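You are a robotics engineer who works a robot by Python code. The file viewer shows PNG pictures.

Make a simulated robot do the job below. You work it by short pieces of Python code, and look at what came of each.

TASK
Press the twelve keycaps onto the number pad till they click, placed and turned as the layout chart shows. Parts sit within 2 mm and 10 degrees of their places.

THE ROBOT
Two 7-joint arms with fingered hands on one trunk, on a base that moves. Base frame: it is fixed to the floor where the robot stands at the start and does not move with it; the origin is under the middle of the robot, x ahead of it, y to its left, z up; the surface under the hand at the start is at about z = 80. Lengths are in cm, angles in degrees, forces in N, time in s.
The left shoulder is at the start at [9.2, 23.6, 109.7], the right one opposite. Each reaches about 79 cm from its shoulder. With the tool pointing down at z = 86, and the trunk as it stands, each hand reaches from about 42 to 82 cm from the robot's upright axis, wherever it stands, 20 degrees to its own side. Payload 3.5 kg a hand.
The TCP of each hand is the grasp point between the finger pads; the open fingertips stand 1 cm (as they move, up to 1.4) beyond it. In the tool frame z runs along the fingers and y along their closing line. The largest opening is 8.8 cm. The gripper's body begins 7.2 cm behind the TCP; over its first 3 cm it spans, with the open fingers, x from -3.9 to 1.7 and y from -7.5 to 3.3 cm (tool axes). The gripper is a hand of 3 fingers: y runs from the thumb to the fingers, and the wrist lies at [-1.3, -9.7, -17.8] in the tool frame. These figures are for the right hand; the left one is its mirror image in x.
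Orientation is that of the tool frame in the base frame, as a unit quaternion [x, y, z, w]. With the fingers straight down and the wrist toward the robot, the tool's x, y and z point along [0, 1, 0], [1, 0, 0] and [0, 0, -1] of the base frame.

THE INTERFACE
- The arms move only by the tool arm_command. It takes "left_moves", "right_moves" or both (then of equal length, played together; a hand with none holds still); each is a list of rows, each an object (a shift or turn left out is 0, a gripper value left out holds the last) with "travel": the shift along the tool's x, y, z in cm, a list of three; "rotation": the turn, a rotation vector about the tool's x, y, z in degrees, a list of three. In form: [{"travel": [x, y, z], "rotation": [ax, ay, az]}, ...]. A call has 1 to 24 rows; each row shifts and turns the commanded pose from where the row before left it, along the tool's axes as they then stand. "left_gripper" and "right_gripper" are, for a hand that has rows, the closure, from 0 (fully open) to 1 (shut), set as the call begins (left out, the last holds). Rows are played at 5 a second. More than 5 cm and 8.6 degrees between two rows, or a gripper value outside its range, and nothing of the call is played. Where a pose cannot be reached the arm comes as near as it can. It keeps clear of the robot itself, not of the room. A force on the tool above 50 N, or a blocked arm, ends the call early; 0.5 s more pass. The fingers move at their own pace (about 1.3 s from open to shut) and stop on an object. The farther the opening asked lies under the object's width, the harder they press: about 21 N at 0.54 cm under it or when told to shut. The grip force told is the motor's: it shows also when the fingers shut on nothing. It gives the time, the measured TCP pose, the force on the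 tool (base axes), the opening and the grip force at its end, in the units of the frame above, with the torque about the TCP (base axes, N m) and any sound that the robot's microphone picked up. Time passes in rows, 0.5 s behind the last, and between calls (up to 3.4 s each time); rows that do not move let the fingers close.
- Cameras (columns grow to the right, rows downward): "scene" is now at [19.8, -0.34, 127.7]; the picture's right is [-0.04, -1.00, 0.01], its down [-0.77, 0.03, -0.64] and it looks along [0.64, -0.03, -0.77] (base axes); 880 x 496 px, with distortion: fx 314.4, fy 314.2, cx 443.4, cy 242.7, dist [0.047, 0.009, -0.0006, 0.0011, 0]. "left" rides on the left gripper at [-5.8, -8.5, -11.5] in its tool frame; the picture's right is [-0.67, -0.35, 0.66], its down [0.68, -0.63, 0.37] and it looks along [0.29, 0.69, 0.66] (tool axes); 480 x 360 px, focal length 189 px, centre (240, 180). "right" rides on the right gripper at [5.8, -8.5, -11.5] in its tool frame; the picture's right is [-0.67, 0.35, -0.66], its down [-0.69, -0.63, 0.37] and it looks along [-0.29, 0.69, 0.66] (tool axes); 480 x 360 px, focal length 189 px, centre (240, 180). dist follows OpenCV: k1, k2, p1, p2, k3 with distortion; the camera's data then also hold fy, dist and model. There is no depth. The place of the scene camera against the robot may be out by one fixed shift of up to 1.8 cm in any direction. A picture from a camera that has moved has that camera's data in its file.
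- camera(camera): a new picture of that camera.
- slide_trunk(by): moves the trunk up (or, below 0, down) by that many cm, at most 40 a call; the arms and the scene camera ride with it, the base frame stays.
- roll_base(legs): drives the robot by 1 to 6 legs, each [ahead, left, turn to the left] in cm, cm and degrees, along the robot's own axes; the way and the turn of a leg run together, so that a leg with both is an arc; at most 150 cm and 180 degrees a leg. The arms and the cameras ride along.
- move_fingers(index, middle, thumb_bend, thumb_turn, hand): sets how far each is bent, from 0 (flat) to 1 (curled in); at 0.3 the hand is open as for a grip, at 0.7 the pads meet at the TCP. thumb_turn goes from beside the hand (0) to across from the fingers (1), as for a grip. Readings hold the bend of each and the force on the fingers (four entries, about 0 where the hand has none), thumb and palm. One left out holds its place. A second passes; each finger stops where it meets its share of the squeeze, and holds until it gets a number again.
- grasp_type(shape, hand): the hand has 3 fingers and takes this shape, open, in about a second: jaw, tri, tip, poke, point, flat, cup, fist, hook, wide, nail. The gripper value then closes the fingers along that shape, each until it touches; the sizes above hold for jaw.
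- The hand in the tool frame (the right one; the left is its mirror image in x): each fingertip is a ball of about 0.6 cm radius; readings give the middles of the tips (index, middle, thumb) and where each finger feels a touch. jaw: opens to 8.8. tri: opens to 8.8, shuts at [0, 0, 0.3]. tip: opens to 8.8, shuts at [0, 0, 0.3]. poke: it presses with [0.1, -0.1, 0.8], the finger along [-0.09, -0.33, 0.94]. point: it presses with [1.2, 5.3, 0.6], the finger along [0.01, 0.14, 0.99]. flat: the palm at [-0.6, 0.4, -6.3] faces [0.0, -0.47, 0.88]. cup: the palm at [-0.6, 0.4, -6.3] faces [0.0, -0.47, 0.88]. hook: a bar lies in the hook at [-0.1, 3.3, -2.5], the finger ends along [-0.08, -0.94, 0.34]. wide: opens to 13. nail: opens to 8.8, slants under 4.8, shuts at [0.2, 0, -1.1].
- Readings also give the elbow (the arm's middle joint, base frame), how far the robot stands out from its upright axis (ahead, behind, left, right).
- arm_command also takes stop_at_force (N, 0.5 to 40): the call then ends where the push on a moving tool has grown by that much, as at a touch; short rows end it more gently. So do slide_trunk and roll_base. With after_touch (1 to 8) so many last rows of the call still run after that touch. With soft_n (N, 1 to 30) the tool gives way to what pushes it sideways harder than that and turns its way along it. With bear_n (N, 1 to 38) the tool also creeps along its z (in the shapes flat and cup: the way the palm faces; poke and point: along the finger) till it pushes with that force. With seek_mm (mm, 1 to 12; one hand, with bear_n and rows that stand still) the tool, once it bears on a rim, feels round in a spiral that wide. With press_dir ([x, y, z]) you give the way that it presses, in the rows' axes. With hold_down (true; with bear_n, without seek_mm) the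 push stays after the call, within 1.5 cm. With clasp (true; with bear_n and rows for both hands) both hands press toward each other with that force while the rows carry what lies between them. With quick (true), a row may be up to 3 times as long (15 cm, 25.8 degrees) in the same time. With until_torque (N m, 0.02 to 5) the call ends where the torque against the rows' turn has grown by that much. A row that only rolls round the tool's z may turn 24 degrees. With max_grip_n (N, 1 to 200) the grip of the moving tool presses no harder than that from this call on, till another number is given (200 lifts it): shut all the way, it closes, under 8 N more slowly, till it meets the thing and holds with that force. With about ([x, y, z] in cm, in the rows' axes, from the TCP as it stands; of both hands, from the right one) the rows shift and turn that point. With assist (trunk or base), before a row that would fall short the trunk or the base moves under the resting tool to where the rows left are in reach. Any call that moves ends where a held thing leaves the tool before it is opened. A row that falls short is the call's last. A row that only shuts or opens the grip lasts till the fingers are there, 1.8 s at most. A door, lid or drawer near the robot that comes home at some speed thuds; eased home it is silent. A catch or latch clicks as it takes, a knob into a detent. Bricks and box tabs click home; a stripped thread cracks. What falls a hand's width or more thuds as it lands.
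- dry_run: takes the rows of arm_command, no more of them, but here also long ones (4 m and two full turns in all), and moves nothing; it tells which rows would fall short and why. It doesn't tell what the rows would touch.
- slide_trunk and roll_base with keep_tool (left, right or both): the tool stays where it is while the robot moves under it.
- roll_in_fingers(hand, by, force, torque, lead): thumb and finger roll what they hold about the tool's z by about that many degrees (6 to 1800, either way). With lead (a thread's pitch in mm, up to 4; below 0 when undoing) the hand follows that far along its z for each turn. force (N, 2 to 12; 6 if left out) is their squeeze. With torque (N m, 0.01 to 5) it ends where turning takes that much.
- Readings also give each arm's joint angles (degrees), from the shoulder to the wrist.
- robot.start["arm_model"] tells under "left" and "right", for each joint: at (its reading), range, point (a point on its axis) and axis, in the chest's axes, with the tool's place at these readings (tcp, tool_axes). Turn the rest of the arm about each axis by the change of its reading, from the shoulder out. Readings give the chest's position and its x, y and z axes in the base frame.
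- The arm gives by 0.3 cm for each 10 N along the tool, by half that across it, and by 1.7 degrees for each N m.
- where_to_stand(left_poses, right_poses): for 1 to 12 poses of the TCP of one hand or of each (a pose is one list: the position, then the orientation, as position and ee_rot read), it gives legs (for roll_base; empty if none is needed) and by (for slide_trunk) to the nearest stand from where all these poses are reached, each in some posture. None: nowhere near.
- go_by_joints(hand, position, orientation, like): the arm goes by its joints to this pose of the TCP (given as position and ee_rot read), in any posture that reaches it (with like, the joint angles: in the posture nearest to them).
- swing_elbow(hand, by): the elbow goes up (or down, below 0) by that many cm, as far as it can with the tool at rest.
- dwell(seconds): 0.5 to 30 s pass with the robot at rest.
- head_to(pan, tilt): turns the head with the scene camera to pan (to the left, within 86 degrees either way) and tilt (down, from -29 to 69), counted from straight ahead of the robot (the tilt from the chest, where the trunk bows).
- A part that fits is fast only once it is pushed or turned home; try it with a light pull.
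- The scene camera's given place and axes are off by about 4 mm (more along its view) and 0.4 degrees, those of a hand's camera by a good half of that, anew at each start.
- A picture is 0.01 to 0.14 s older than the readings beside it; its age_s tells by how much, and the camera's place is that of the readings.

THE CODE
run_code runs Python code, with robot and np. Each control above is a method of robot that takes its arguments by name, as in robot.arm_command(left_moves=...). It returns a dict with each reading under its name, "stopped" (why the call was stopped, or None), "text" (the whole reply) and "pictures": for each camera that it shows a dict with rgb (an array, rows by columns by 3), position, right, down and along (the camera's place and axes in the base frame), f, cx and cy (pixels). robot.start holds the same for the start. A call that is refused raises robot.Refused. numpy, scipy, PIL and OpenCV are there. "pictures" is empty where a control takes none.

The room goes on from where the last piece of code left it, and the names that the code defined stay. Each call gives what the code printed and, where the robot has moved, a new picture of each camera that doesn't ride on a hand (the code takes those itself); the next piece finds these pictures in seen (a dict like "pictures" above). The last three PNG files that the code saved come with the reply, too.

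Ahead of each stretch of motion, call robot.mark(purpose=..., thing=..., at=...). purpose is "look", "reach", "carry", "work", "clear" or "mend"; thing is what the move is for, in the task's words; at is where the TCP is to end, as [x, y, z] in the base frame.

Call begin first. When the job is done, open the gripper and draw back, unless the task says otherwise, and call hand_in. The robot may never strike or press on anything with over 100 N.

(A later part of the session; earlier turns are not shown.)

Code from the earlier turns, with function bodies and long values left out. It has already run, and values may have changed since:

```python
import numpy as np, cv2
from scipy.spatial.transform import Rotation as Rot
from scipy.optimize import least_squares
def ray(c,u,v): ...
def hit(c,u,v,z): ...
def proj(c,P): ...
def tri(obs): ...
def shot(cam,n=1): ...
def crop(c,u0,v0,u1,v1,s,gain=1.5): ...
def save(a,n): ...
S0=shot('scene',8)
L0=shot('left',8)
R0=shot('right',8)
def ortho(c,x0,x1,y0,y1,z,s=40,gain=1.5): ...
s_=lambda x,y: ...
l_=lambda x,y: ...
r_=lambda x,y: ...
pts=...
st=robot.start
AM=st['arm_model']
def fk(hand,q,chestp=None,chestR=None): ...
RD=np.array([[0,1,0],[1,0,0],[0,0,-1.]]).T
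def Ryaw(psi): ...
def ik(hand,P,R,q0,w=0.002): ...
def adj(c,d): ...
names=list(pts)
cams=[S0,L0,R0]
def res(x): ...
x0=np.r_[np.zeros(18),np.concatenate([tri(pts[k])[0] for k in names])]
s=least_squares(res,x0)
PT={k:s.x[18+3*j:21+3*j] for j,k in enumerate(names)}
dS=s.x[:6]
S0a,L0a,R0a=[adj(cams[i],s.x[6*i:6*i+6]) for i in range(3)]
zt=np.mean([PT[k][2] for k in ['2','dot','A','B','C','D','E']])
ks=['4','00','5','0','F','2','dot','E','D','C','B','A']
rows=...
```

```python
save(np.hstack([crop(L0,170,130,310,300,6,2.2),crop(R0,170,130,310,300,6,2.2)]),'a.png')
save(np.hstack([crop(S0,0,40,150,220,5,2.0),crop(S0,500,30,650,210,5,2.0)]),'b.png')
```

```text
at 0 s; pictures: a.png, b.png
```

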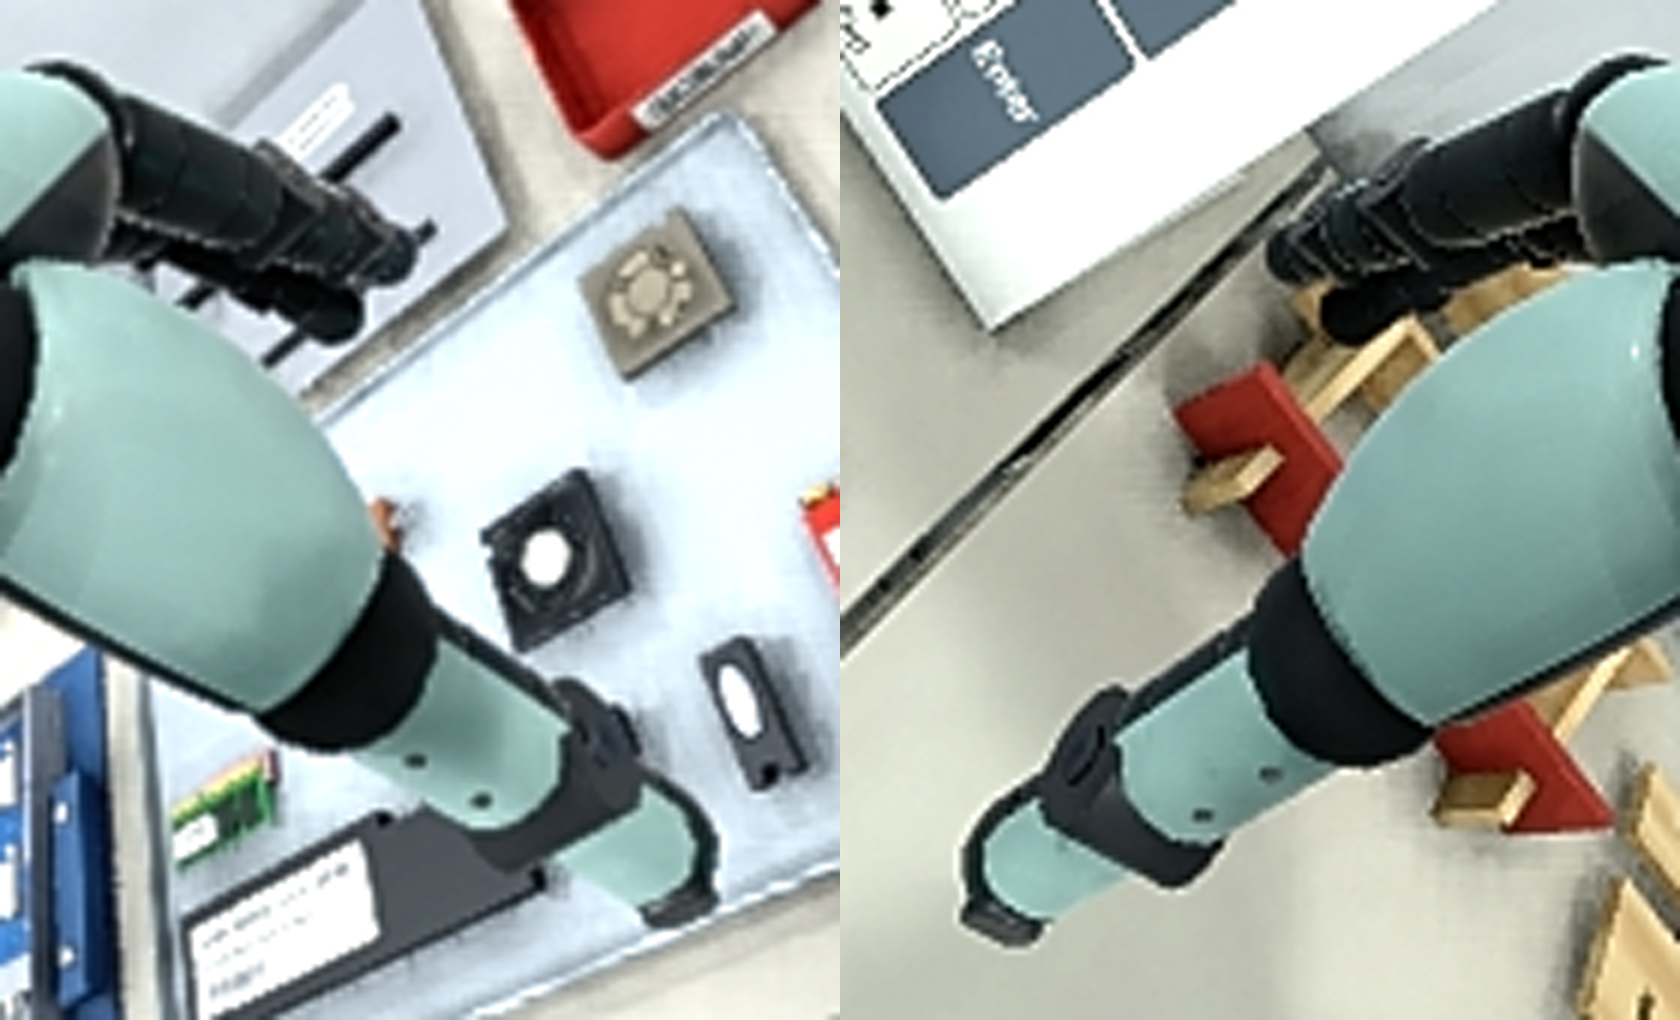

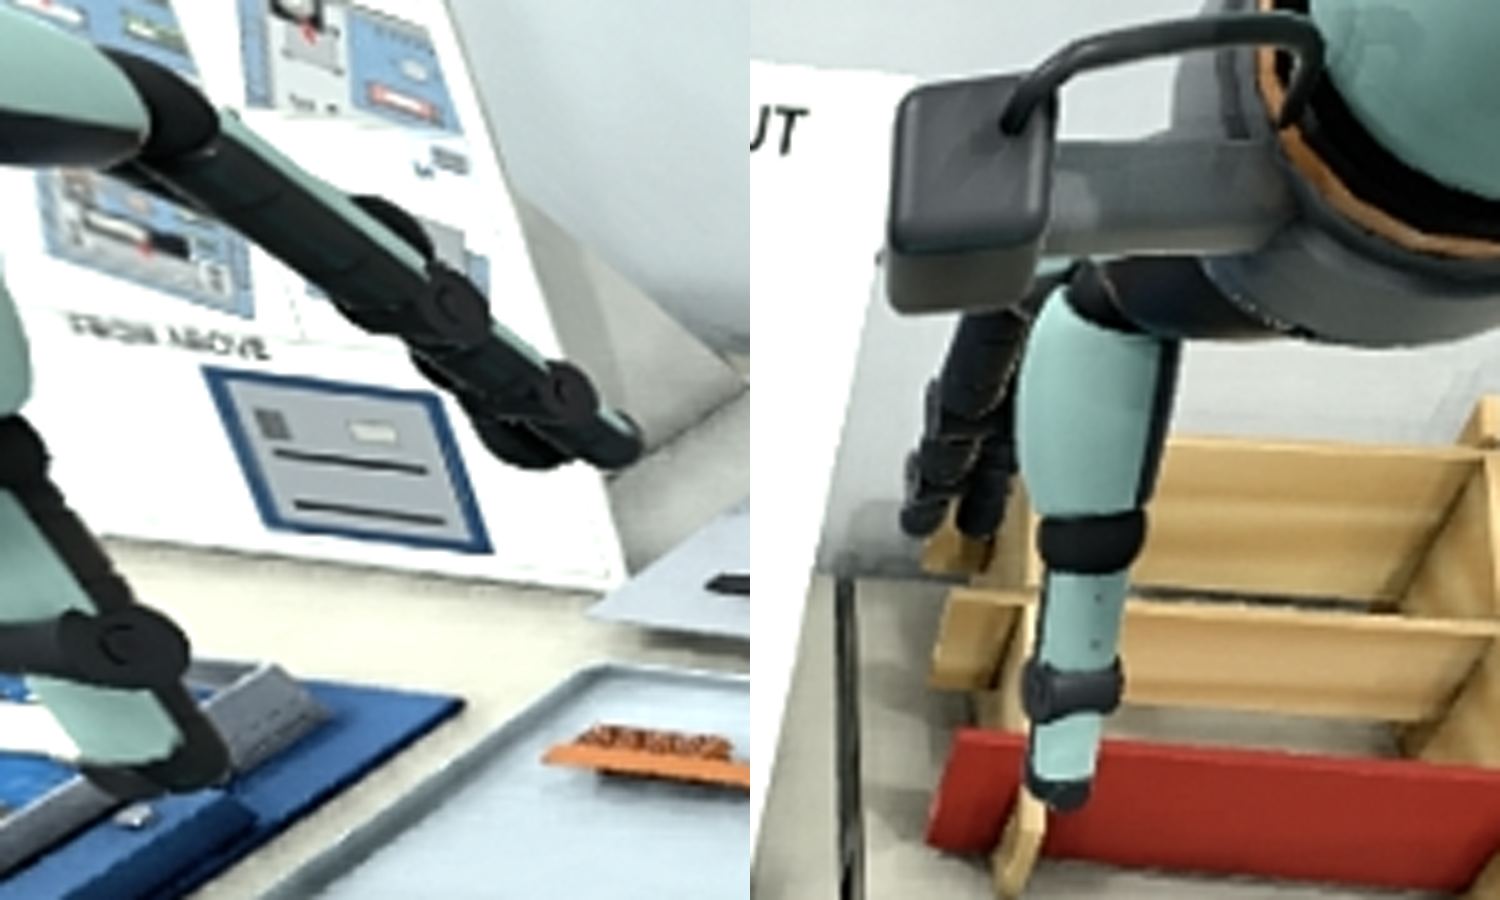

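```python
import pickle
from scipy.interpolate import PchipInterpolator
ST=dict(robot.start); LOG=[]
def upd(r):
    global ST
    ST.update({k:v for k,v in r.items() if k!='pictures'});LOG.append({k:v for k,v in r.items() if k!='pictures'});return r
def pose(h='left'):
    return np.array(ST[h+'_position'],float),Rot.from_quat(ST[h+'_ee_rot']).as_matrix()
def yawof(R):
    return np.degrees(np.arctan2(R[1,1],R[0,1]))
def show(h='left'):
    P,R=pose(h)
    print('t',ST['t'],'stop',ST['stopped'],'P',P,'yaw %.1f'%yawof(R),'z-axis',R[:,2].round(3),'F',ST[h+'_ft_force'],'w',ST[h+'_grip_width'],'gf',ST[h+'_grip_force'])
    print('  tips',ST[h+'_fingertips'],'ff',ST[h+'_finger forces'],'q',ST[h+'_joint angles'])
def torows(P0,R0,poses):
    rows=[]
    for P,R in poses:
        rows.append({'travel':[float(v) for v in R0.T@(P-P0)],'rotation':[float(v) for v in np.degrees(Rot.from_matrix(R0.T@R).as_rotvec())]})
        P0,R0=P,R
    return rows
def path(P0,R0,P1,R1,via=(),dyaw=None,step=3.5,astep=8.0,ctrl=None,nmin=2):
    # smooth path; ctrl: Bezier control points between the ends
    if dyaw is None: dyaw=(yawof(R1)-yawof(R0)+180)%360-180
    Rz=lambda a:Rot.from_euler('z',a,degrees=True).as_matrix()
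    rest=Rot.from_matrix((Rz(dyaw)@R0).T@R1).as_rotvec()
    C=[np.array(P0,float)]+[np.array(c,float) for c in (ctrl or [])]+[np.array(P1,float)]
    def bez(t):
        Q=C
        while len(Q)>1:Q=[a*(1-t)+b*t for a,b in zip(Q[:-1],Q[1:])]
        return Q[0]
    for n in range(nmin,60):
        t=np.arange(n+1)/n; s=0.6*t+0.4*(t*t*(3-2*t))
        ps=[(bez(u),Rz(dyaw*u)@R0@Rot.from_rotvec(rest*u).as_matrix()) for u in s]
        rw=torows(P0,R0,ps[1:])
        if max(np.linalg.norm(r['travel']) for r in rw)<=step and max(np.linalg.norm(r['rotation']) for r in rw)<=astep:return ps[1:]
def go(P1,yaw=None,h='left',grip=None,R1=None,dry=False,ctrl=None,dyaw=None,step=3.5,astep=8.3,nmin=2,**kw):
    P0,R0=pose(h)
    if R1 is None:R1=Ryaw(yaw) if yaw is not None else R0
    rows=torows(P0,R0,path(P0,R0,np.array(P1,float),R1,dyaw=dyaw,step=step,astep=astep,ctrl=ctrl,nmin=nmin))
    if dry:
        r=robot.dry_run(**{h+'_moves':rows});print(len(rows),r['text']);return r
    a={h+'_moves':rows}
    if grip is not None:a[h+'_gripper']=grip
    r=upd(robot.arm_command(**a,**kw));return r
VIEWS=[]
def snap(cam='left',n=4,tag=''):
    c=shot(cam,n);c['cam']=cam;c['tag']=tag
    if cam!='scene':
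        c['P'],c['R']=pose(cam);c['tips']=ST[cam+'_fingertips'];c['w']=ST[cam+'_grip_width']
    VIEWS.append(c);return c
go([55,18,91],20,dry=True)
robot.mark(purpose='reach',thing='keycap 0',at=[55.9,18.3,83])
r=upd(robot.grasp_type(shape='nail',hand='left'));print(r['text'])
r=go([55,18,91],20,grip=0.62);print(r['text'])
c=snap(tag='a0');save(crop(c,0,0,480,360,3,1.5),'a.png')
```

```text
8 every row is in reach
left fingertips at the last pose, as now bent (base frame): [[59.6, 19.2, 91.0], [59.3, 20.5, 90.9], [50.2, 16.2, 91.0]]
t: 0.9
left_position: [46.78, 30.92, 108.82]
left_ee_rot: [0.707, 0.707, -0.001, 0.001]
left_ft_force: [-0.1, 0.3, 0.0]
left_torque: [-0.03, 0.02, -0.03]
left_grip_width: 8.75
left_grip_force: 0.0
left_shape: nail
left_bend: [0.3, 0.9, 0.33, 0.97]
left_finger forces: [0.1, 0.0, 0.0, 0.1, 0.1, 0.0]
left_fingertips: [[-0.15, 4.9, 0.15], [0.81, -0.28, -3.5], [0.0, -4.9, 0.09]]
left_joint angles: [71.0, 96.5, -26.8, 122.0, 118.9, -101.2, 80.3]
left_elbow: [18.51, 51.63, 116.95]
right_position: [49.38, -14.51, 106.63]
right_ee_rot: [0.707, 0.707, -0.001, 0.0]
right_ft_force: [-0.2, 0.0, -0.2]
right_torque: [0.01, -0.03, 0.0]
right_grip_width: 8.76
right_grip_force: 0.1
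right_shape: jaw
right_bend: [0.3, 0.3, 0.3, 0.97]
right_finger forces: [0.1, 0.0, 0.1, 0.0, 0.0, 0.0]
right_fingertips: [[0.43, 4.88, 0.16], [-0.93, 4.94, 0.34], [-0.01, -4.99, 0.08]]
right_joint angles: [111.6, 71.8, -70.4, 121.7, -132.8, 102.3, -135.2]
right_elbow: [30.07, -42.87, 121.48]
trunk travel left (down, up): [-17.5, 28.0]
robot x, y, heading: [-0.16, 0.38, -0.2]
stands out: [55.7, 23.0, 58.4, 49.0]
chest position: [3.46, 0.07, 109.45]
chest axes: [[0.9781, -0.0001, -0.208], [0.0, 1.0, -0.0006], [0.2081, 0.0006, 0.9781]]
head pan, tilt: [-2.4, 38.4]
t: 3.6
left_position: [55.06, 17.95, 91.24]
left_ee_rot: [0.573, 0.819, 0.0, -0.002]
left_ft_force: [-0.1, 0.7, 0.0]
left_torque: [0.01, 0.03, 0.0]
left_grip_width: 3.37
left_grip_force: 0.1
left_shape: nail
left_bend: [0.65, 0.93, 0.44, 1.0]
left_finger forces: [0.1, 0.0, 0.1, 0.0, 0.0, 0.0]
left_fingertips: [[-0.11, 2.2, -1.05], [0.82, -0.24, -3.9], [-0.11, -2.25, -1.26]]
left_joint angles: [77.5, 58.3, -57.4, 114.7, 87.8, -117.7, 127.1]
left_elbow: [32.95, 41.91, 106.59]
right_position: [49.3, -14.57, 106.49]
right_ee_rot: [0.707, 0.707, 0.0, 0.0]
right_ft_force: [-0.1, -0.9, -0.2]
right_torque: [0.04, 0.03, 0.0]
right_grip_width: 8.76
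right_grip_force: 0.0
right_shape: jaw
right_bend: [0.3, 0.3, 0.3, 0.97]
right_finger forces: [0.1, 0.0, 0.0, 0.1, 0.0, 0.0]
right_fingertips: [[0.43, 4.88, 0.16], [-0.93, 4.94, 0.34], [-0.01, -4.99, 0.08]]
right_joint angles: [111.6, 71.9, -70.3, 121.9, -132.8, 102.3, -135.1]
right_elbow: [29.86, -42.52, 121.67]
left joints allow a turn about the tool's z of: [160.0, -30.0]
trunk travel left (down, up): [-17.5, 28.0]
robot x, y, heading: [-0.16, 0.38, -0.2]
stands out: [60.4, 23.0, 48.4, 49.1]
chest position: [3.49, -0.03, 109.48]
chest axes: [[0.978, 0.0, -0.2087], [0.0001, 1.0, 0.0], [0.2087, 0.0, 0.978]]
head pan, tilt: [-2.4, 38.4]
at 4 s; pictures: scene, a.png
```

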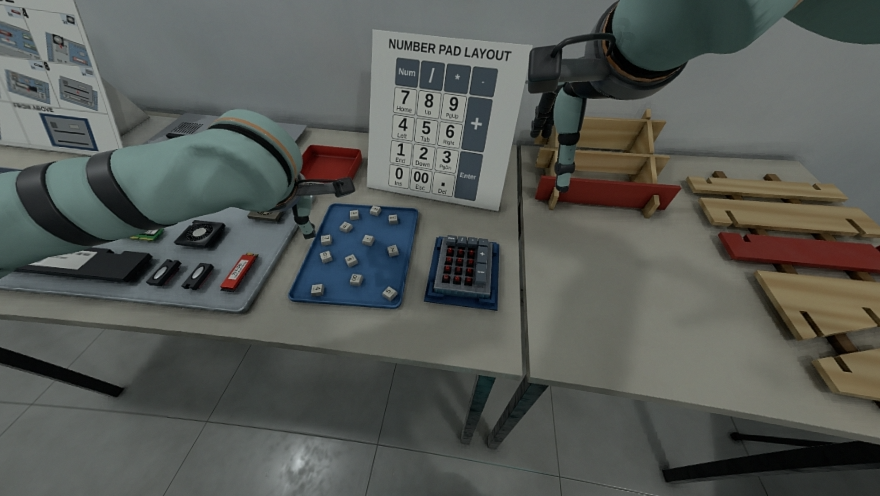

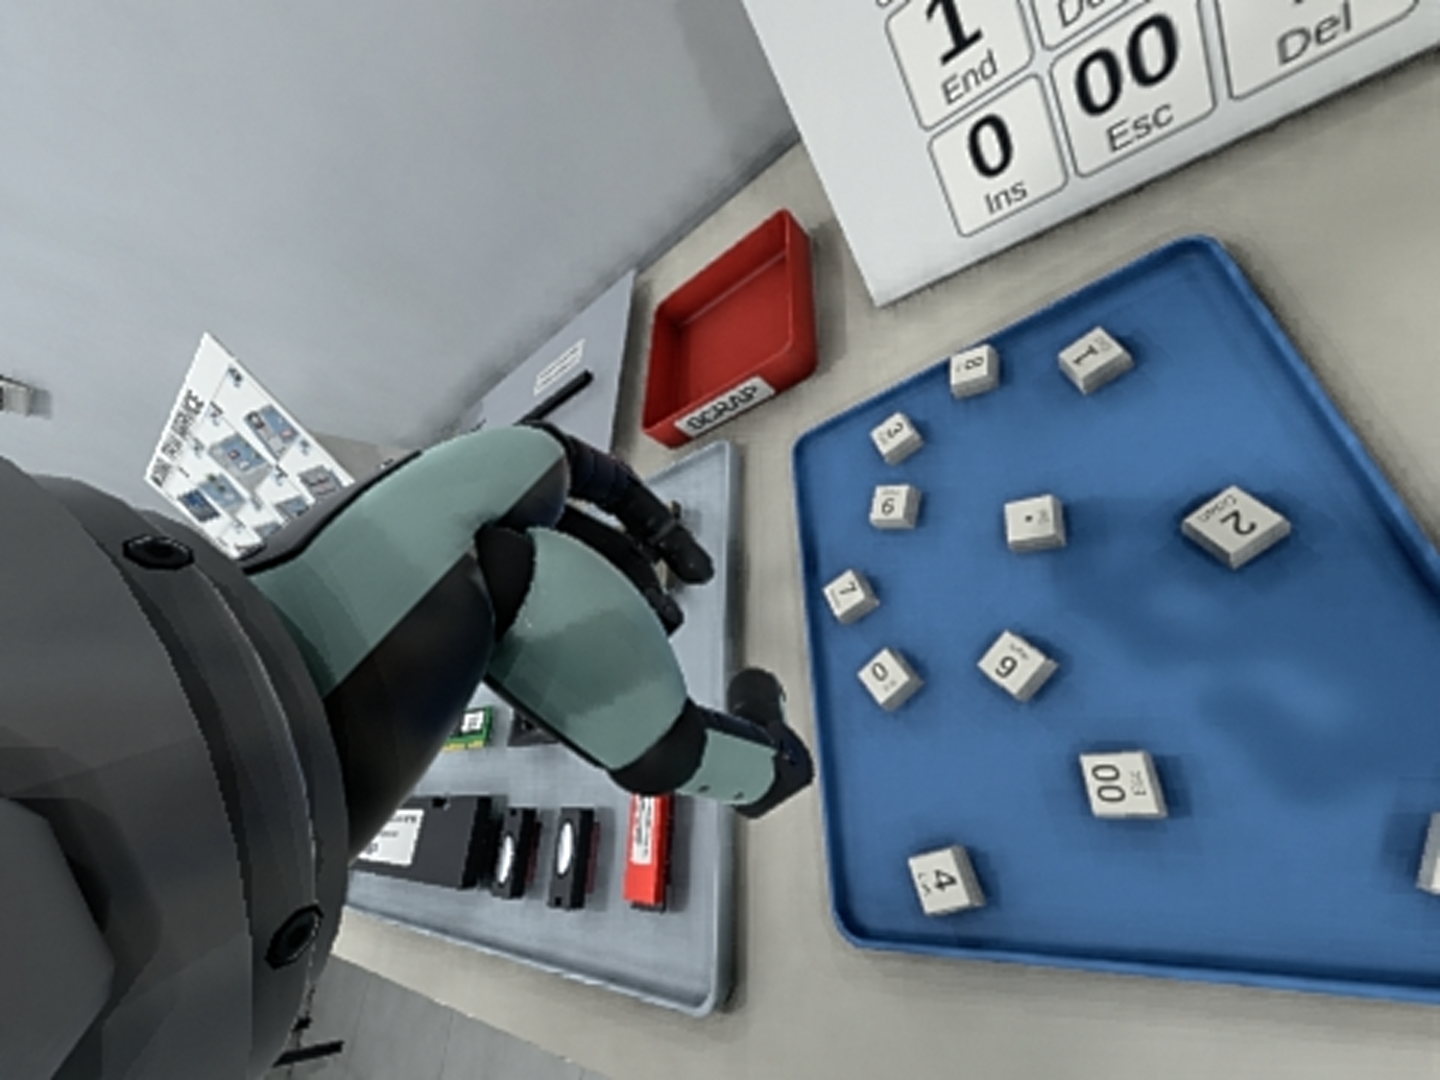

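```python
from scipy.special import ndtr
A0=VIEWS[-1]
px={'1':(1093,352),'8':(972,364),'3':(893,433),'9':(890,501),'dot':(1033,517),'2':(1236,519),'7':(846,592),'0':(885,673),'6':(1013,661),'00':(1116,783),'4':(940,881)}
ren={'1':'A','8':'B','3':'C','9':'D','7':'E','6':'F'}
CAP={}
for k,(u,v) in px.items():
    kk=ren.get(k,k);o=[x for x in pts[kk] if x[0] is L0][0]
    P,e=tri([o,(A0,u/3,v/3)]);print(k,P.round(2),PT[kk].round(2),e);CAP[k]=P
zt=np.mean([CAP[k][2] for k in CAP]);print(zt)
for k,(u,v) in px.items():CAP[k]=hit(A0,u/3,v/3,zt)
ks=list(px)
t=[ortho(A0,CAP[k][0]-1.5,CAP[k][0]+1.5,CAP[k][1]-1.5,CAP[k][1]+1.5,zt,100,1.4) for k in ks]+[np.zeros((300,300,3),np.uint8)]
save(np.vstack([np.hstack(t[:6]),np.hstack(t[6:])]),'a.png')
save(crop(A0,200,150,420,310,7,1.5),'b.png')
```

```text
1 [65.14  6.88 82.03] [65.14  6.85 82.09] [array([0.5, 0.6]), array([-0.4, -1.3])]
8 [67.85 10.59 81.98] [67.71 10.61 82.16] [array([0.4, 0.6]), array([-0.3, -1.2])]
3 [66.69 14.75 81.99] [66.6  14.77 82.13] [array([0.4, 0.5]), array([-0.4, -1. ])]
9 [63.29 15.87 82.03] [63.2  15.88 82.16] [array([0.3, 0.3]), array([-0.3, -0.6])]
dot [59.78 11.17 82.07] [59.67 11.21 82.2 ] [array([0.5, 0.3]), array([-0.6, -0.8])]
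2 [56.8   6.59 82.72] [56.99  6.37 82.19] [array([0.6, 0.1]), array([-0.8, -0.7])]
7 [60.16 18.99 81.93] [60.06 19.02 82.08] [array([0.4, 0.3]), array([-0.3, -0.6])]
0 [56.19 18.24 81.88] [55.92 18.33 82.25] [array([0.2, 0.1]), array([-0.2, -0.3])]
6 [55.11 13.66 82.04] [55.11 13.69 82.  ] [array([0.4, 0.1]), array([-0.4, -0.5])]
00 [50.91 12.28 82.3 ] [50.89 12.22 82.06] [array([0.1, 0. ]), array([-0.1, -0.1])]
4 [49.2  18.24 82.03] [49.09 18.3  82.16] [array([0.4, 0.1]), array([-0.4, -0.5])]
82.09096224367858
at 4 s; pictures: a.png, b.png
```

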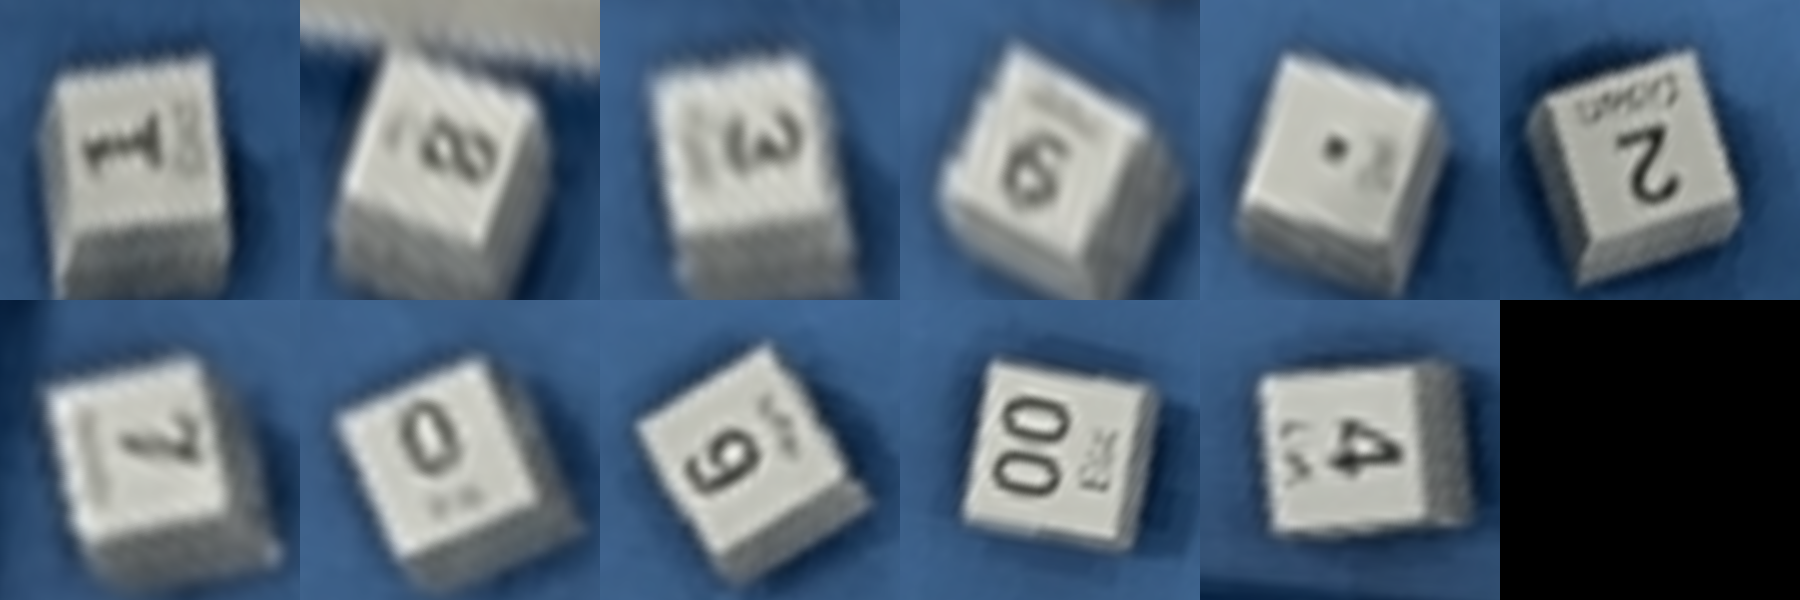

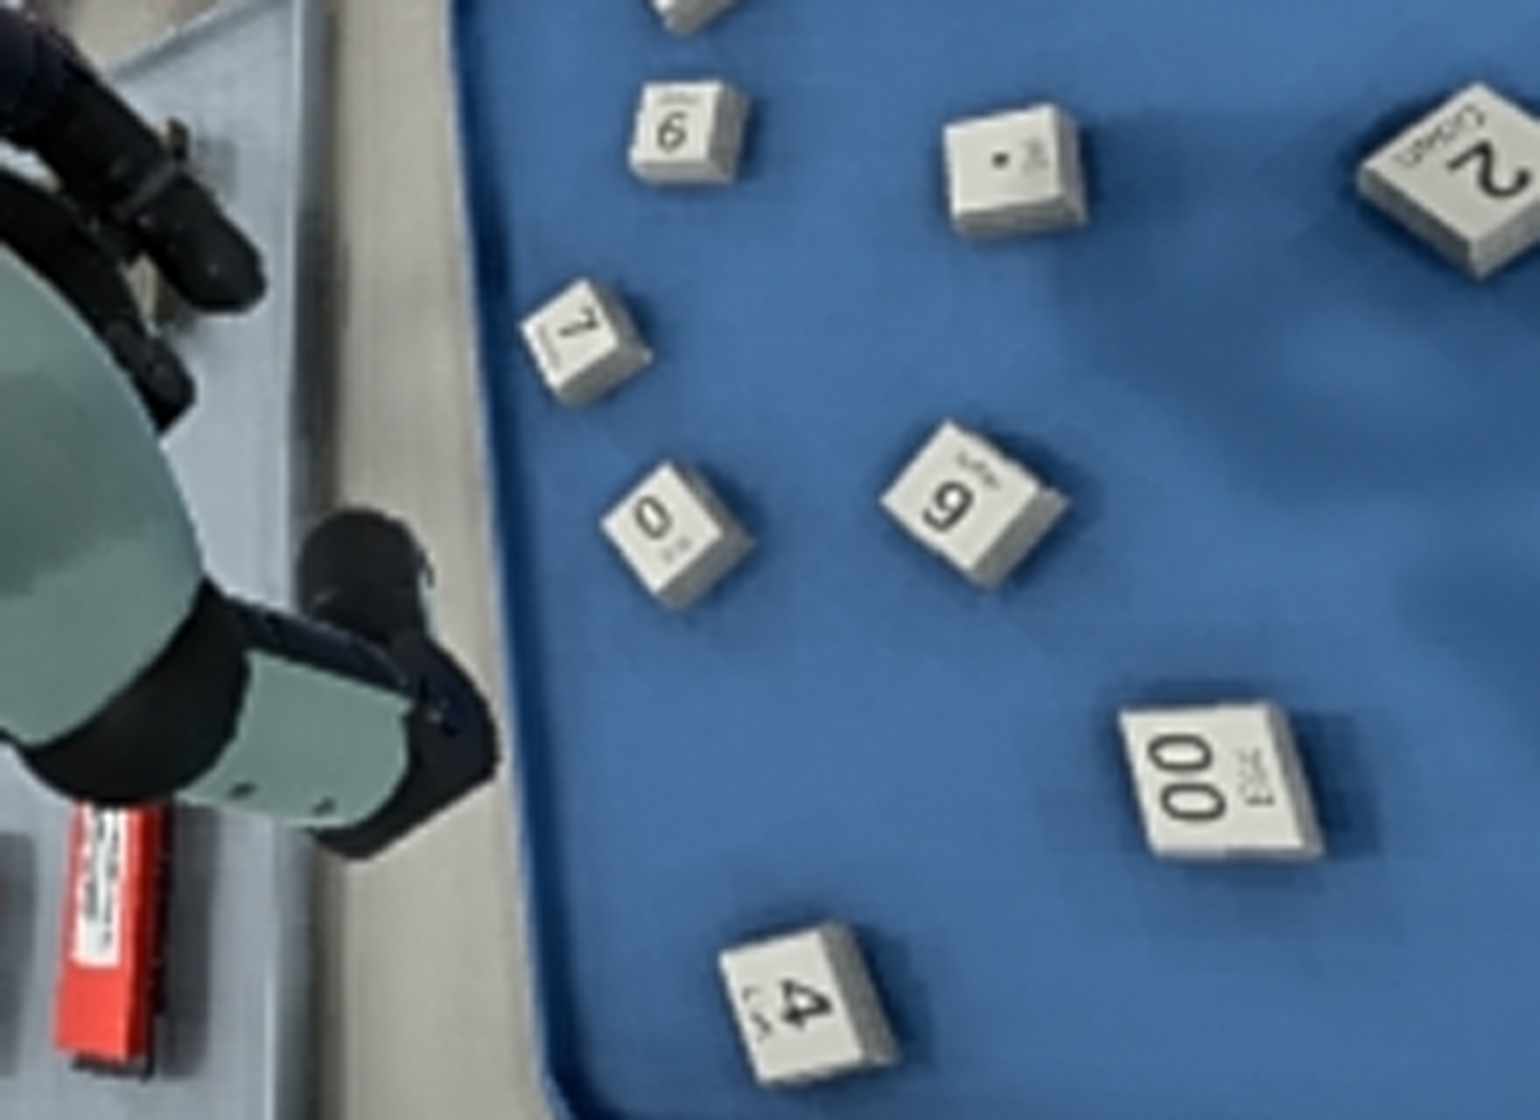

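```python
YAW={'1':95,'8':-110,'3':-83,'9':152,'dot':75,'2':-162,'7':-77,'0':25,'6':123,'00':81,'4':-86,'5':50}
CAP['5']=PT['5'].copy()
def Rz(a):return Rot.from_euler('z',a,degrees=True).as_matrix()
SQ=np.array([[1,1],[-1,1],[-1,-1],[1,-1]],float)
def capverts(T,R,shape):
    a,b,h=shape
    V=np.vstack([np.c_[SQ*b,np.zeros(4)],np.c_[SQ*a,-h*np.ones(4)]])
    return T+V@R.T
FACES=[[0,1,2,3],[1,0,4,5],[2,1,5,6],[3,2,6,7],[0,3,7,4]]
def polycov(p,U,sig):
    c=p.mean(0);m=np.ones(len(U))
    for i in range(len(p)):
        a,b=p[i],p[(i+1)%len(p)];e=b-a;L=np.linalg.norm(e)
        if L<1e-9:continue
        n=np.array([-e[1],e[0]])/L
        if n@(c-a)<0:n=-n
        m*=ndtr((U-a)@n/sig)
    return m
def polydist(p,U):
    c=p.mean(0);d=np.full(len(U),1e9)
    for i in range(len(p)):
        a,b=p[i],p[(i+1)%len(p)];e=b-a;n=np.array([-e[1],e[0]])/max(np.linalg.norm(e),1e-9)
        if n@(c-a)<0:n=-n
        d=np.minimum(d,(U-a)@n)
    return d
def hullidx(p):return cv2.convexHull(p.astype(np.float32),returnPoints=False)[:,0]
def patch(c,T,R,shape,marg=2.2,mask=None):
    V=capverts(T,R,shape);p=proj(c,V);H,W=c['rgb'].shape[:2]
    if ((V-c['position'])@c['along']).min()<3:return None
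    if p[:,0].min()<1 or p[:,1].min()<1 or p[:,0].max()>W-1 or p[:,1].max()>H-1:return None
    u0,v0=np.maximum(np.floor(p.min(0)-4).astype(int),0);u1,v1=np.minimum(np.ceil(p.max(0)+4).astype(int),[W,H])
    uu,vv=np.meshgrid(np.arange(u0,u1),np.arange(v0,v1));uu=uu.ravel();vv=vv.ravel();U=np.c_[uu,vv]+.5
    keep=polydist(p[hullidx(p)],U)>-marg
    inner=proj(c,T+np.c_[SQ*shape[1]*0.74,np.zeros(4)]@R.T)
    keep&=(polydist(inner,U)<0)|(polydist(p[:4],U)<1.3)
    if mask is not None:keep&=mask[vv,uu]
    return dict(U=U[keep],I=c['rgb'][vv[keep],uu[keep]].astype(float))
def capcov(c,U,T,R,shape,sig):
    V=capverts(T,R,shape);p=proj(c,V);sil=polycov(p[hullidx(p)],U,sig);cv=[]
    for f in FACES:
        n=np.cross(V[f[1]]-V[f[0]],V[f[2]]-V[f[1]])
        if n@(V[f].mean(0)-V.mean(0))<0:n=-n
        cv.append(polycov(p[f],U,sig) if n@(c['position']-V[f[0]])>0 else np.zeros(len(U)))
    cv=np.array(cv).T;cv=cv/np.maximum(cv.sum(1,keepdims=True),1e-9)*sil[:,None]
    return cv,sil
def capres(c,pa,T,R,shape,sig=0.55):
    U,I=pa['U'],pa['I'];cv,sil=capcov(c,U,T,R,shape,sig)
    d=(U-U.mean(0))/10;bg=(1-sil)[:,None]
    A=np.c_[cv,bg,bg*d]
    lam=np.diag([.05]*5+[1e-6,.05,.05]);pr=np.zeros((8,3));pr[:5]=np.array([85,85,78.])
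    co=np.linalg.solve(A.T@A+lam,A.T@I+lam@pr)
    return (A@co-I).ravel()
def overlay(c,objs,box,s=8,gain=1.5):
    u0,v0,u1,v1=box;im=crop(c,u0,v0,u1,v1,s,gain).copy()
    for T,R,shape in objs:
        p=(proj(c,capverts(T,R,shape))-[u0,v0])*s-.5
        for f in FACES:cv2.polylines(im,[np.round(p[f]*16).astype(np.int32)],True,(255,0,0),1,cv2.LINE_AA,4)
    return im
def boxat(c,T,r=18):
    u,v=proj(c,T)[0];H,W=c['rgb'].shape[:2];u=int(np.clip(u,r,W-r));v=int(np.clip(v,r,H-r));return (u-r,v-r,u+r,v+r)
shape=[0.9,0.77,0.9]
ks=['2','6','00','4','0','dot','7','9','1','3']
X={k:np.r_[CAP[k][:2],YAW[k]] for k in ks}
for it in range(2):
    pas={k:patch(A0,np.r_[X[k][:2],zt],Rz(X[k][2]),shape) for k in ks}
    def f(x):
        return np.concatenate([capres(A0,pas[k],np.r_[x[4+3*i:6+3*i],zt],Rz(x[6+3*i]),x[:3],x[3]) for i,k in enumerate(ks)])
    s=least_squares(f,np.r_[shape,0.55,np.concatenate([X[k] for k in ks])],loss='soft_l1',f_scale=8,x_scale='jac',max_nfev=25)
    shape=s.x[:3];X={k:s.x[4+3*i:7+3*i] for i,k in enumerate(ks)};print(s.x[:4],np.std(s.fun))
for k in ks:print(k,X[k].round(2))
t=[overlay(A0,[(np.r_[X[k][:2],zt],Rz(X[k][2]),shape)],boxat(A0,np.r_[X[k][:2],zt],20)) for k in ks]
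save(np.vstack([np.hstack(t[:5]),np.hstack(t[5:])]),'a.png')
```

```text
[0.8839019  0.7710887  0.81575817 0.41356822] 8.424571627932373
[0.88557955 0.77108031 0.81949525 0.42361135] 8.009634554223014
2 [  57.      6.56 -162.27]
6 [ 55.03  13.72 121.51]
00 [50.91 12.28 80.23]
4 [ 49.17  18.26 -85.05]
0 [55.99 18.26 23.15]
dot [59.66 11.3  73.25]
7 [ 59.96  19.01 -77.99]
9 [ 63.12  15.89 152.6 ]
1 [64.94  7.   96.62]
3 [ 66.45  14.85 -82.96]
at 4 s; pictures: a.png
```

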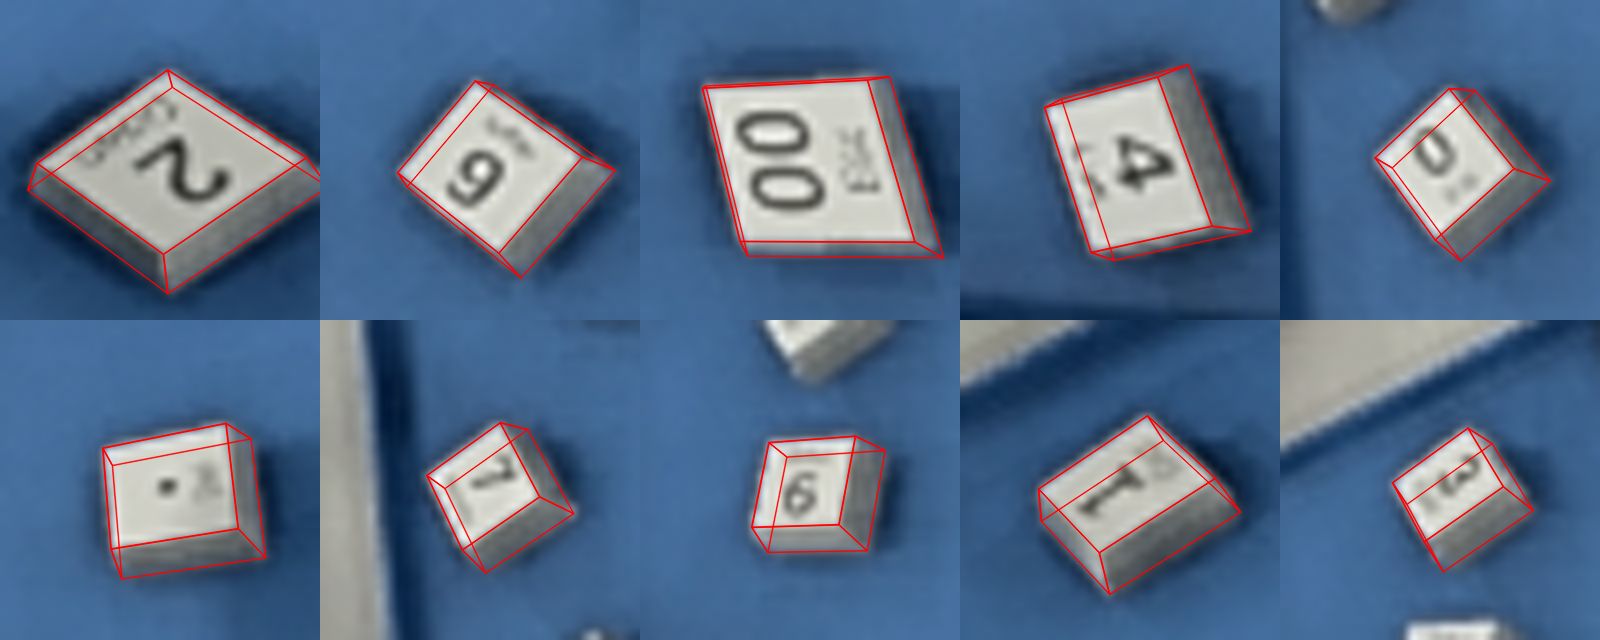

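```python
SH=np.array([0.895,0.775,0.83]);SIG=0.45
def fitcap(c,T,yaw,mask=None,sig=SIG):
    x=np.r_[T[:2],yaw];z=T[2]
    for it in range(2):
        pa=patch(c,np.r_[x[:2],z],Rz(x[2]),SH,mask=mask)
        if pa is None or len(pa['U'])<40:return None
        s=least_squares(lambda x:capres(c,pa,np.r_[x[:2],z],Rz(x[2]),SH,sig),x,loss='soft_l1',f_scale=8,x_scale=[.1,.1,3],max_nfev=20);x=s.x
    return x,np.std(s.fun)
for k in X:CAP[k]=np.r_[X[k][:2],zt];YAW[k]=X[k][2]
L0['cam']='left';L0['P']=np.array(robot.start['left_position']);L0['R']=Rot.from_quat(robot.start['left_ee_rot']).as_matrix()
R0['cam']='right';R0['P']=np.array(robot.start['right_position']);R0['R']=Rot.from_quat(robot.start['right_ee_rot']).as_matrix()
S0['cam']='scene'
MOUNT={'left':np.zeros(6),'right':np.zeros(6),'scene':dS.copy()}
def cor(c,M=None,e=None):
    m=(M or MOUNT)[c['cam']]
    d=m.copy() if c['cam']=='scene' else np.r_[c['R']@m[:3],c['R']@m[3:]]
    if e is not None:d=d+e
    return adj(c,d)
OBS=[]  # view, name, pixel, sigma
def measure(c,ks,thr=14,verbose=True,sig=SIG):
    cc=cor(c);out={}
    for k in ks:
        r=fitcap(cc,CAP[k],YAW[k],sig=sig)
        if r is None:continue
        x,e=r;ok=e<thr and np.linalg.norm(x[:2]-CAP[k][:2])<0.6 and abs(x[2]-YAW[k])<8
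        if verbose:print(k,(x-np.r_[CAP[k][:2],YAW[k]]).round(2),round(e,1),ok,end=' | ')
        if ok:
            p=np.r_[x[:2],CAP[k][2]];OBS.append((c,k,proj(cc,p)[0],0.2));out[k]=x
            YO.setdefault(k,[]).append((x[2],1/np.linalg.norm(p-cc['position'])**2))
    if verbose:print()
    return out
YO={}
for c in (A0,L0,R0,S0):measure(c,list(CAP),sig=0.45 if c is not S0 else 0.6)
def bundle():
    global MOUNT,zt
    vs=[];[vs.append(o[0]) for o in OBS if not any(o[0] is v for v in vs)]
    ks=[k for k in CAP if any(o[1]==k for o in OBS)]
    by=[[o for o in OBS if o[0] is v] for v in vs]
    def f(x):
        M={'left':x[:6],'right':x[6:12],'scene':x[12:18]};z=x[18];xy=x[19:19+2*len(ks)].reshape(-1,2);E=x[19+2*len(ks):].reshape(-1,6);r=[]
        for v,os,e in zip(vs,by,E):
            cc=cor(v,M,e);Pw=np.array([np.r_[xy[ks.index(o[1])],z] for o in os])
            r.append(((proj(cc,Pw)-np.array([o[2] for o in os]))/0.2).ravel())
        r+= [x[:12]/np.tile([.15,.15,.15,.15,.15,.15],2),x[12:18]/[1,1,1,.3,.3,.3],(E/[.03,.03,.03,.06,.06,.06]).ravel()]
        return np.concatenate(r)
    s=least_squares(f,np.r_[MOUNT['left'],MOUNT['right'],MOUNT['scene'],zt,np.concatenate([CAP[k][:2] for k in ks]),np.zeros(6*len(vs))],loss='soft_l1',f_scale=2)
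    x=s.x;MOUNT={'left':x[:6],'right':x[6:12],'scene':x[12:18]};zt=x[18]
    for i,k in enumerate(ks):
        CAP[k]=np.r_[x[19+2*i:21+2*i],zt];a=np.array(YO[k]);YAW[k]=np.average(a[:,0],weights=a[:,1])
    sd=np.sqrt(np.diag(np.linalg.inv(s.jac.T@s.jac)))
    print('mount',{k:v.round(2) for k,v in MOUNT.items()},'zt %.2f +- %.2f'%(zt,sd[18]),'rms',np.std(s.fun).round(2),'sd',sd[:6].round(2))
    print('view errs',x[19+2*len(ks):].reshape(-1,6).round(2))
bundle()
for k in CAP:print(k,CAP[k].round(2),round(YAW[k],1))
```

```text
1 [-0.    0.   -0.01] 8.5 True | 8 [ 0.03  0.13 -0.84] 13.3 True | 3 [-0.    0.    0.19] 7.6 True | 9 [-0.    0.   -0.14] 7.2 True | dot [0.   0.   0.05] 8.7 True | 2 [0.   0.   0.06] 8.1 True | 7 [ 0.   -0.    0.01] 8.7 True | 0 [0. 0. 0.] 6.5 True | 6 [ 0.   -0.   -0.02] 8.5 True | 00 [0.   0.   0.13] 9.4 True | 4 [ 0.    0.   -0.05] 7.4 True | 
1 [ 0.39 -0.17  0.38] 7.7 True | 8 [ 0.4  -0.02 -0.77] 15.8 False | 3 [ 0.4  -0.06  3.17] 6.4 True | 9 [0.38 0.04 0.43] 8.6 True | dot [ 0.26 -0.11 -0.57] 6.8 True | 2 [ 0.23 -0.17 -0.43] 6.6 True | 7 [0.29 0.04 0.12] 8.3 True | 0 [ 0.21  0.06 -0.54] 7.7 True | 6 [ 0.2  -0.01 -0.32] 6.7 True | 00 [ 0.13 -0.06 -0.81] 7.4 True | 4 [ 0.08  0.07 -0.24] 7.1 True | 
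1 [ 0.17 -0.14 -0.52] 8.8 True | 8 [0.27 0.03 0.22] 14.0 True | 3 [ 0.25 -0.02  1.71] 7.7 True | 9 [0.18 0.03 0.6 ] 8.8 True | dot [ 0.07 -0.06 -0.34] 8.7 True | 2 [ 0.   -0.16 -0.17] 9.0 True | 
1 [ 0.16 -0.08 -1.44] 8.6 True | 8 [ 0.22  0.04 -0.04] 16.8 False | 3 [ 0.18 -0.01  0.11] 7.2 True | 9 [ 0.14  0.03 -1.72] 10.2 True | dot [ 0.09 -0.04 -1.46] 6.9 True | 2 [ 0.05 -0.1  -4.25] 8.8 True | 7 [0.09 0.1  0.1 ] 8.7 True | 0 [0.03 0.09 1.83] 9.7 True | 6 [ 0.02 -0.02 -1.21] 7.4 True | 00 [-0.06 -0.   -1.56] 8.0 True | 4 [-0.12  0.14 -0.01] 9.9 True | 5 [-0.07  0.01  2.72] 9.6 True | 
mount {'left': array([-0.05, -0.15, -0.14,  0.21,  0.26,  0.07]), 'right': array([-0.02, -0.02,  0.13,  0.09, -0.06, -0.04]), 'scene': array([ 0.28, -0.88, -0.19,  0.12, -0.2 ,  0.02])} zt 81.74 +- 0.17 rms 0.47 sd [0.12 0.12 0.14 0.13 0.13 0.11]
view errs [[ 0.01 -0.01  0.03 -0.01 -0.05 -0.02]
 [-0.01  0.02 -0.02  0.07  0.08  0.01]
 [-0.   -0.   -0.   -0.01  0.01  0.01]
 [ 0.   -0.   -0.    0.   -0.01  0.  ]]
1 [65.1   6.87 81.74] 96.4
8 [67.79 10.68 81.74] -110.6
3 [66.67 14.87 81.74] -82.0
9 [63.28 15.97 81.74] 152.5
dot [59.72 11.26 81.74] 73.0
2 [56.99  6.42 81.74] -162.7
7 [60.06 19.17 81.74] -77.9
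0 [55.99 18.41 81.74] 23.2
6 [55.   13.75 81.74] 121.3
00 [50.77 12.29 81.74] 80.0
4 [48.99 18.44 81.74] -85.1
5 [47.83  6.32 81.74] 52.7
at 4 s; pictures: none, as the robot has not moved
```

```python
def tipmid(h='left'):
    t=np.array(ST[h+'_fingertips']);return (t[0]+t[2])/2
def tcp_for(Pw,yaw,off):return np.array(Pw)-Ryaw(yaw)@np.array(off)
r=go(tcp_for(CAP['0']+[0,0,2.2],23.2,[-0.11,-0.02,-1.15]),23.2,grip=0.69,step=2.5);show()
c=snap(tag='a1');save(crop(c,0,0,480,360,3,1.5),'a.png');save(crop(c,200,150,330,280,8,1.8),'b.png')
measure(c,['0','6','dot','2','7','9','3','1','00','4'])
```

```text
t 4.9 stop None P [55.83 18.46 82.55] yaw 23.3 z-axis [ 0.001  0.004 -1.   ] F [0.1, -0.3, 0.1] w 2.75 gf 0.1
  tips [[-0.18, 1.9, -1.15], [0.82, -0.24, -3.9], [-0.06, -1.98, -1.16]] ff [0.1, 0.0, 0.0, 0.0, 0.1, 0.0] q [67.7, 53.0, -59.8, 109.1, 71.9, -110.7, 125.8]
0 [ 0.27 -0.54 25.  ] 6.6 False | 6 [ 0.04 -0.08  0.71] 7.3 True | dot [ 0.03 -0.07 -0.34] 7.8 True | 2 [ 0.06 -0.03 -0.08] 8.1 True | 7 [ 0.01 -0.16 -0.22] 10.8 True | 9 [-0.04 -0.14  0.63] 7.6 True | 3 [-0.05 -0.13 -1.17] 8.6 True | 1 [-0.02 -0.04  0.42] 9.7 True | 00 [ 0.11 -0.1  -0.47] 7.2 True | 4 [ 0.11 -0.17 -0.2 ] 8.2 True |
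at 5 s; pictures: scene, a.png, b.png
```

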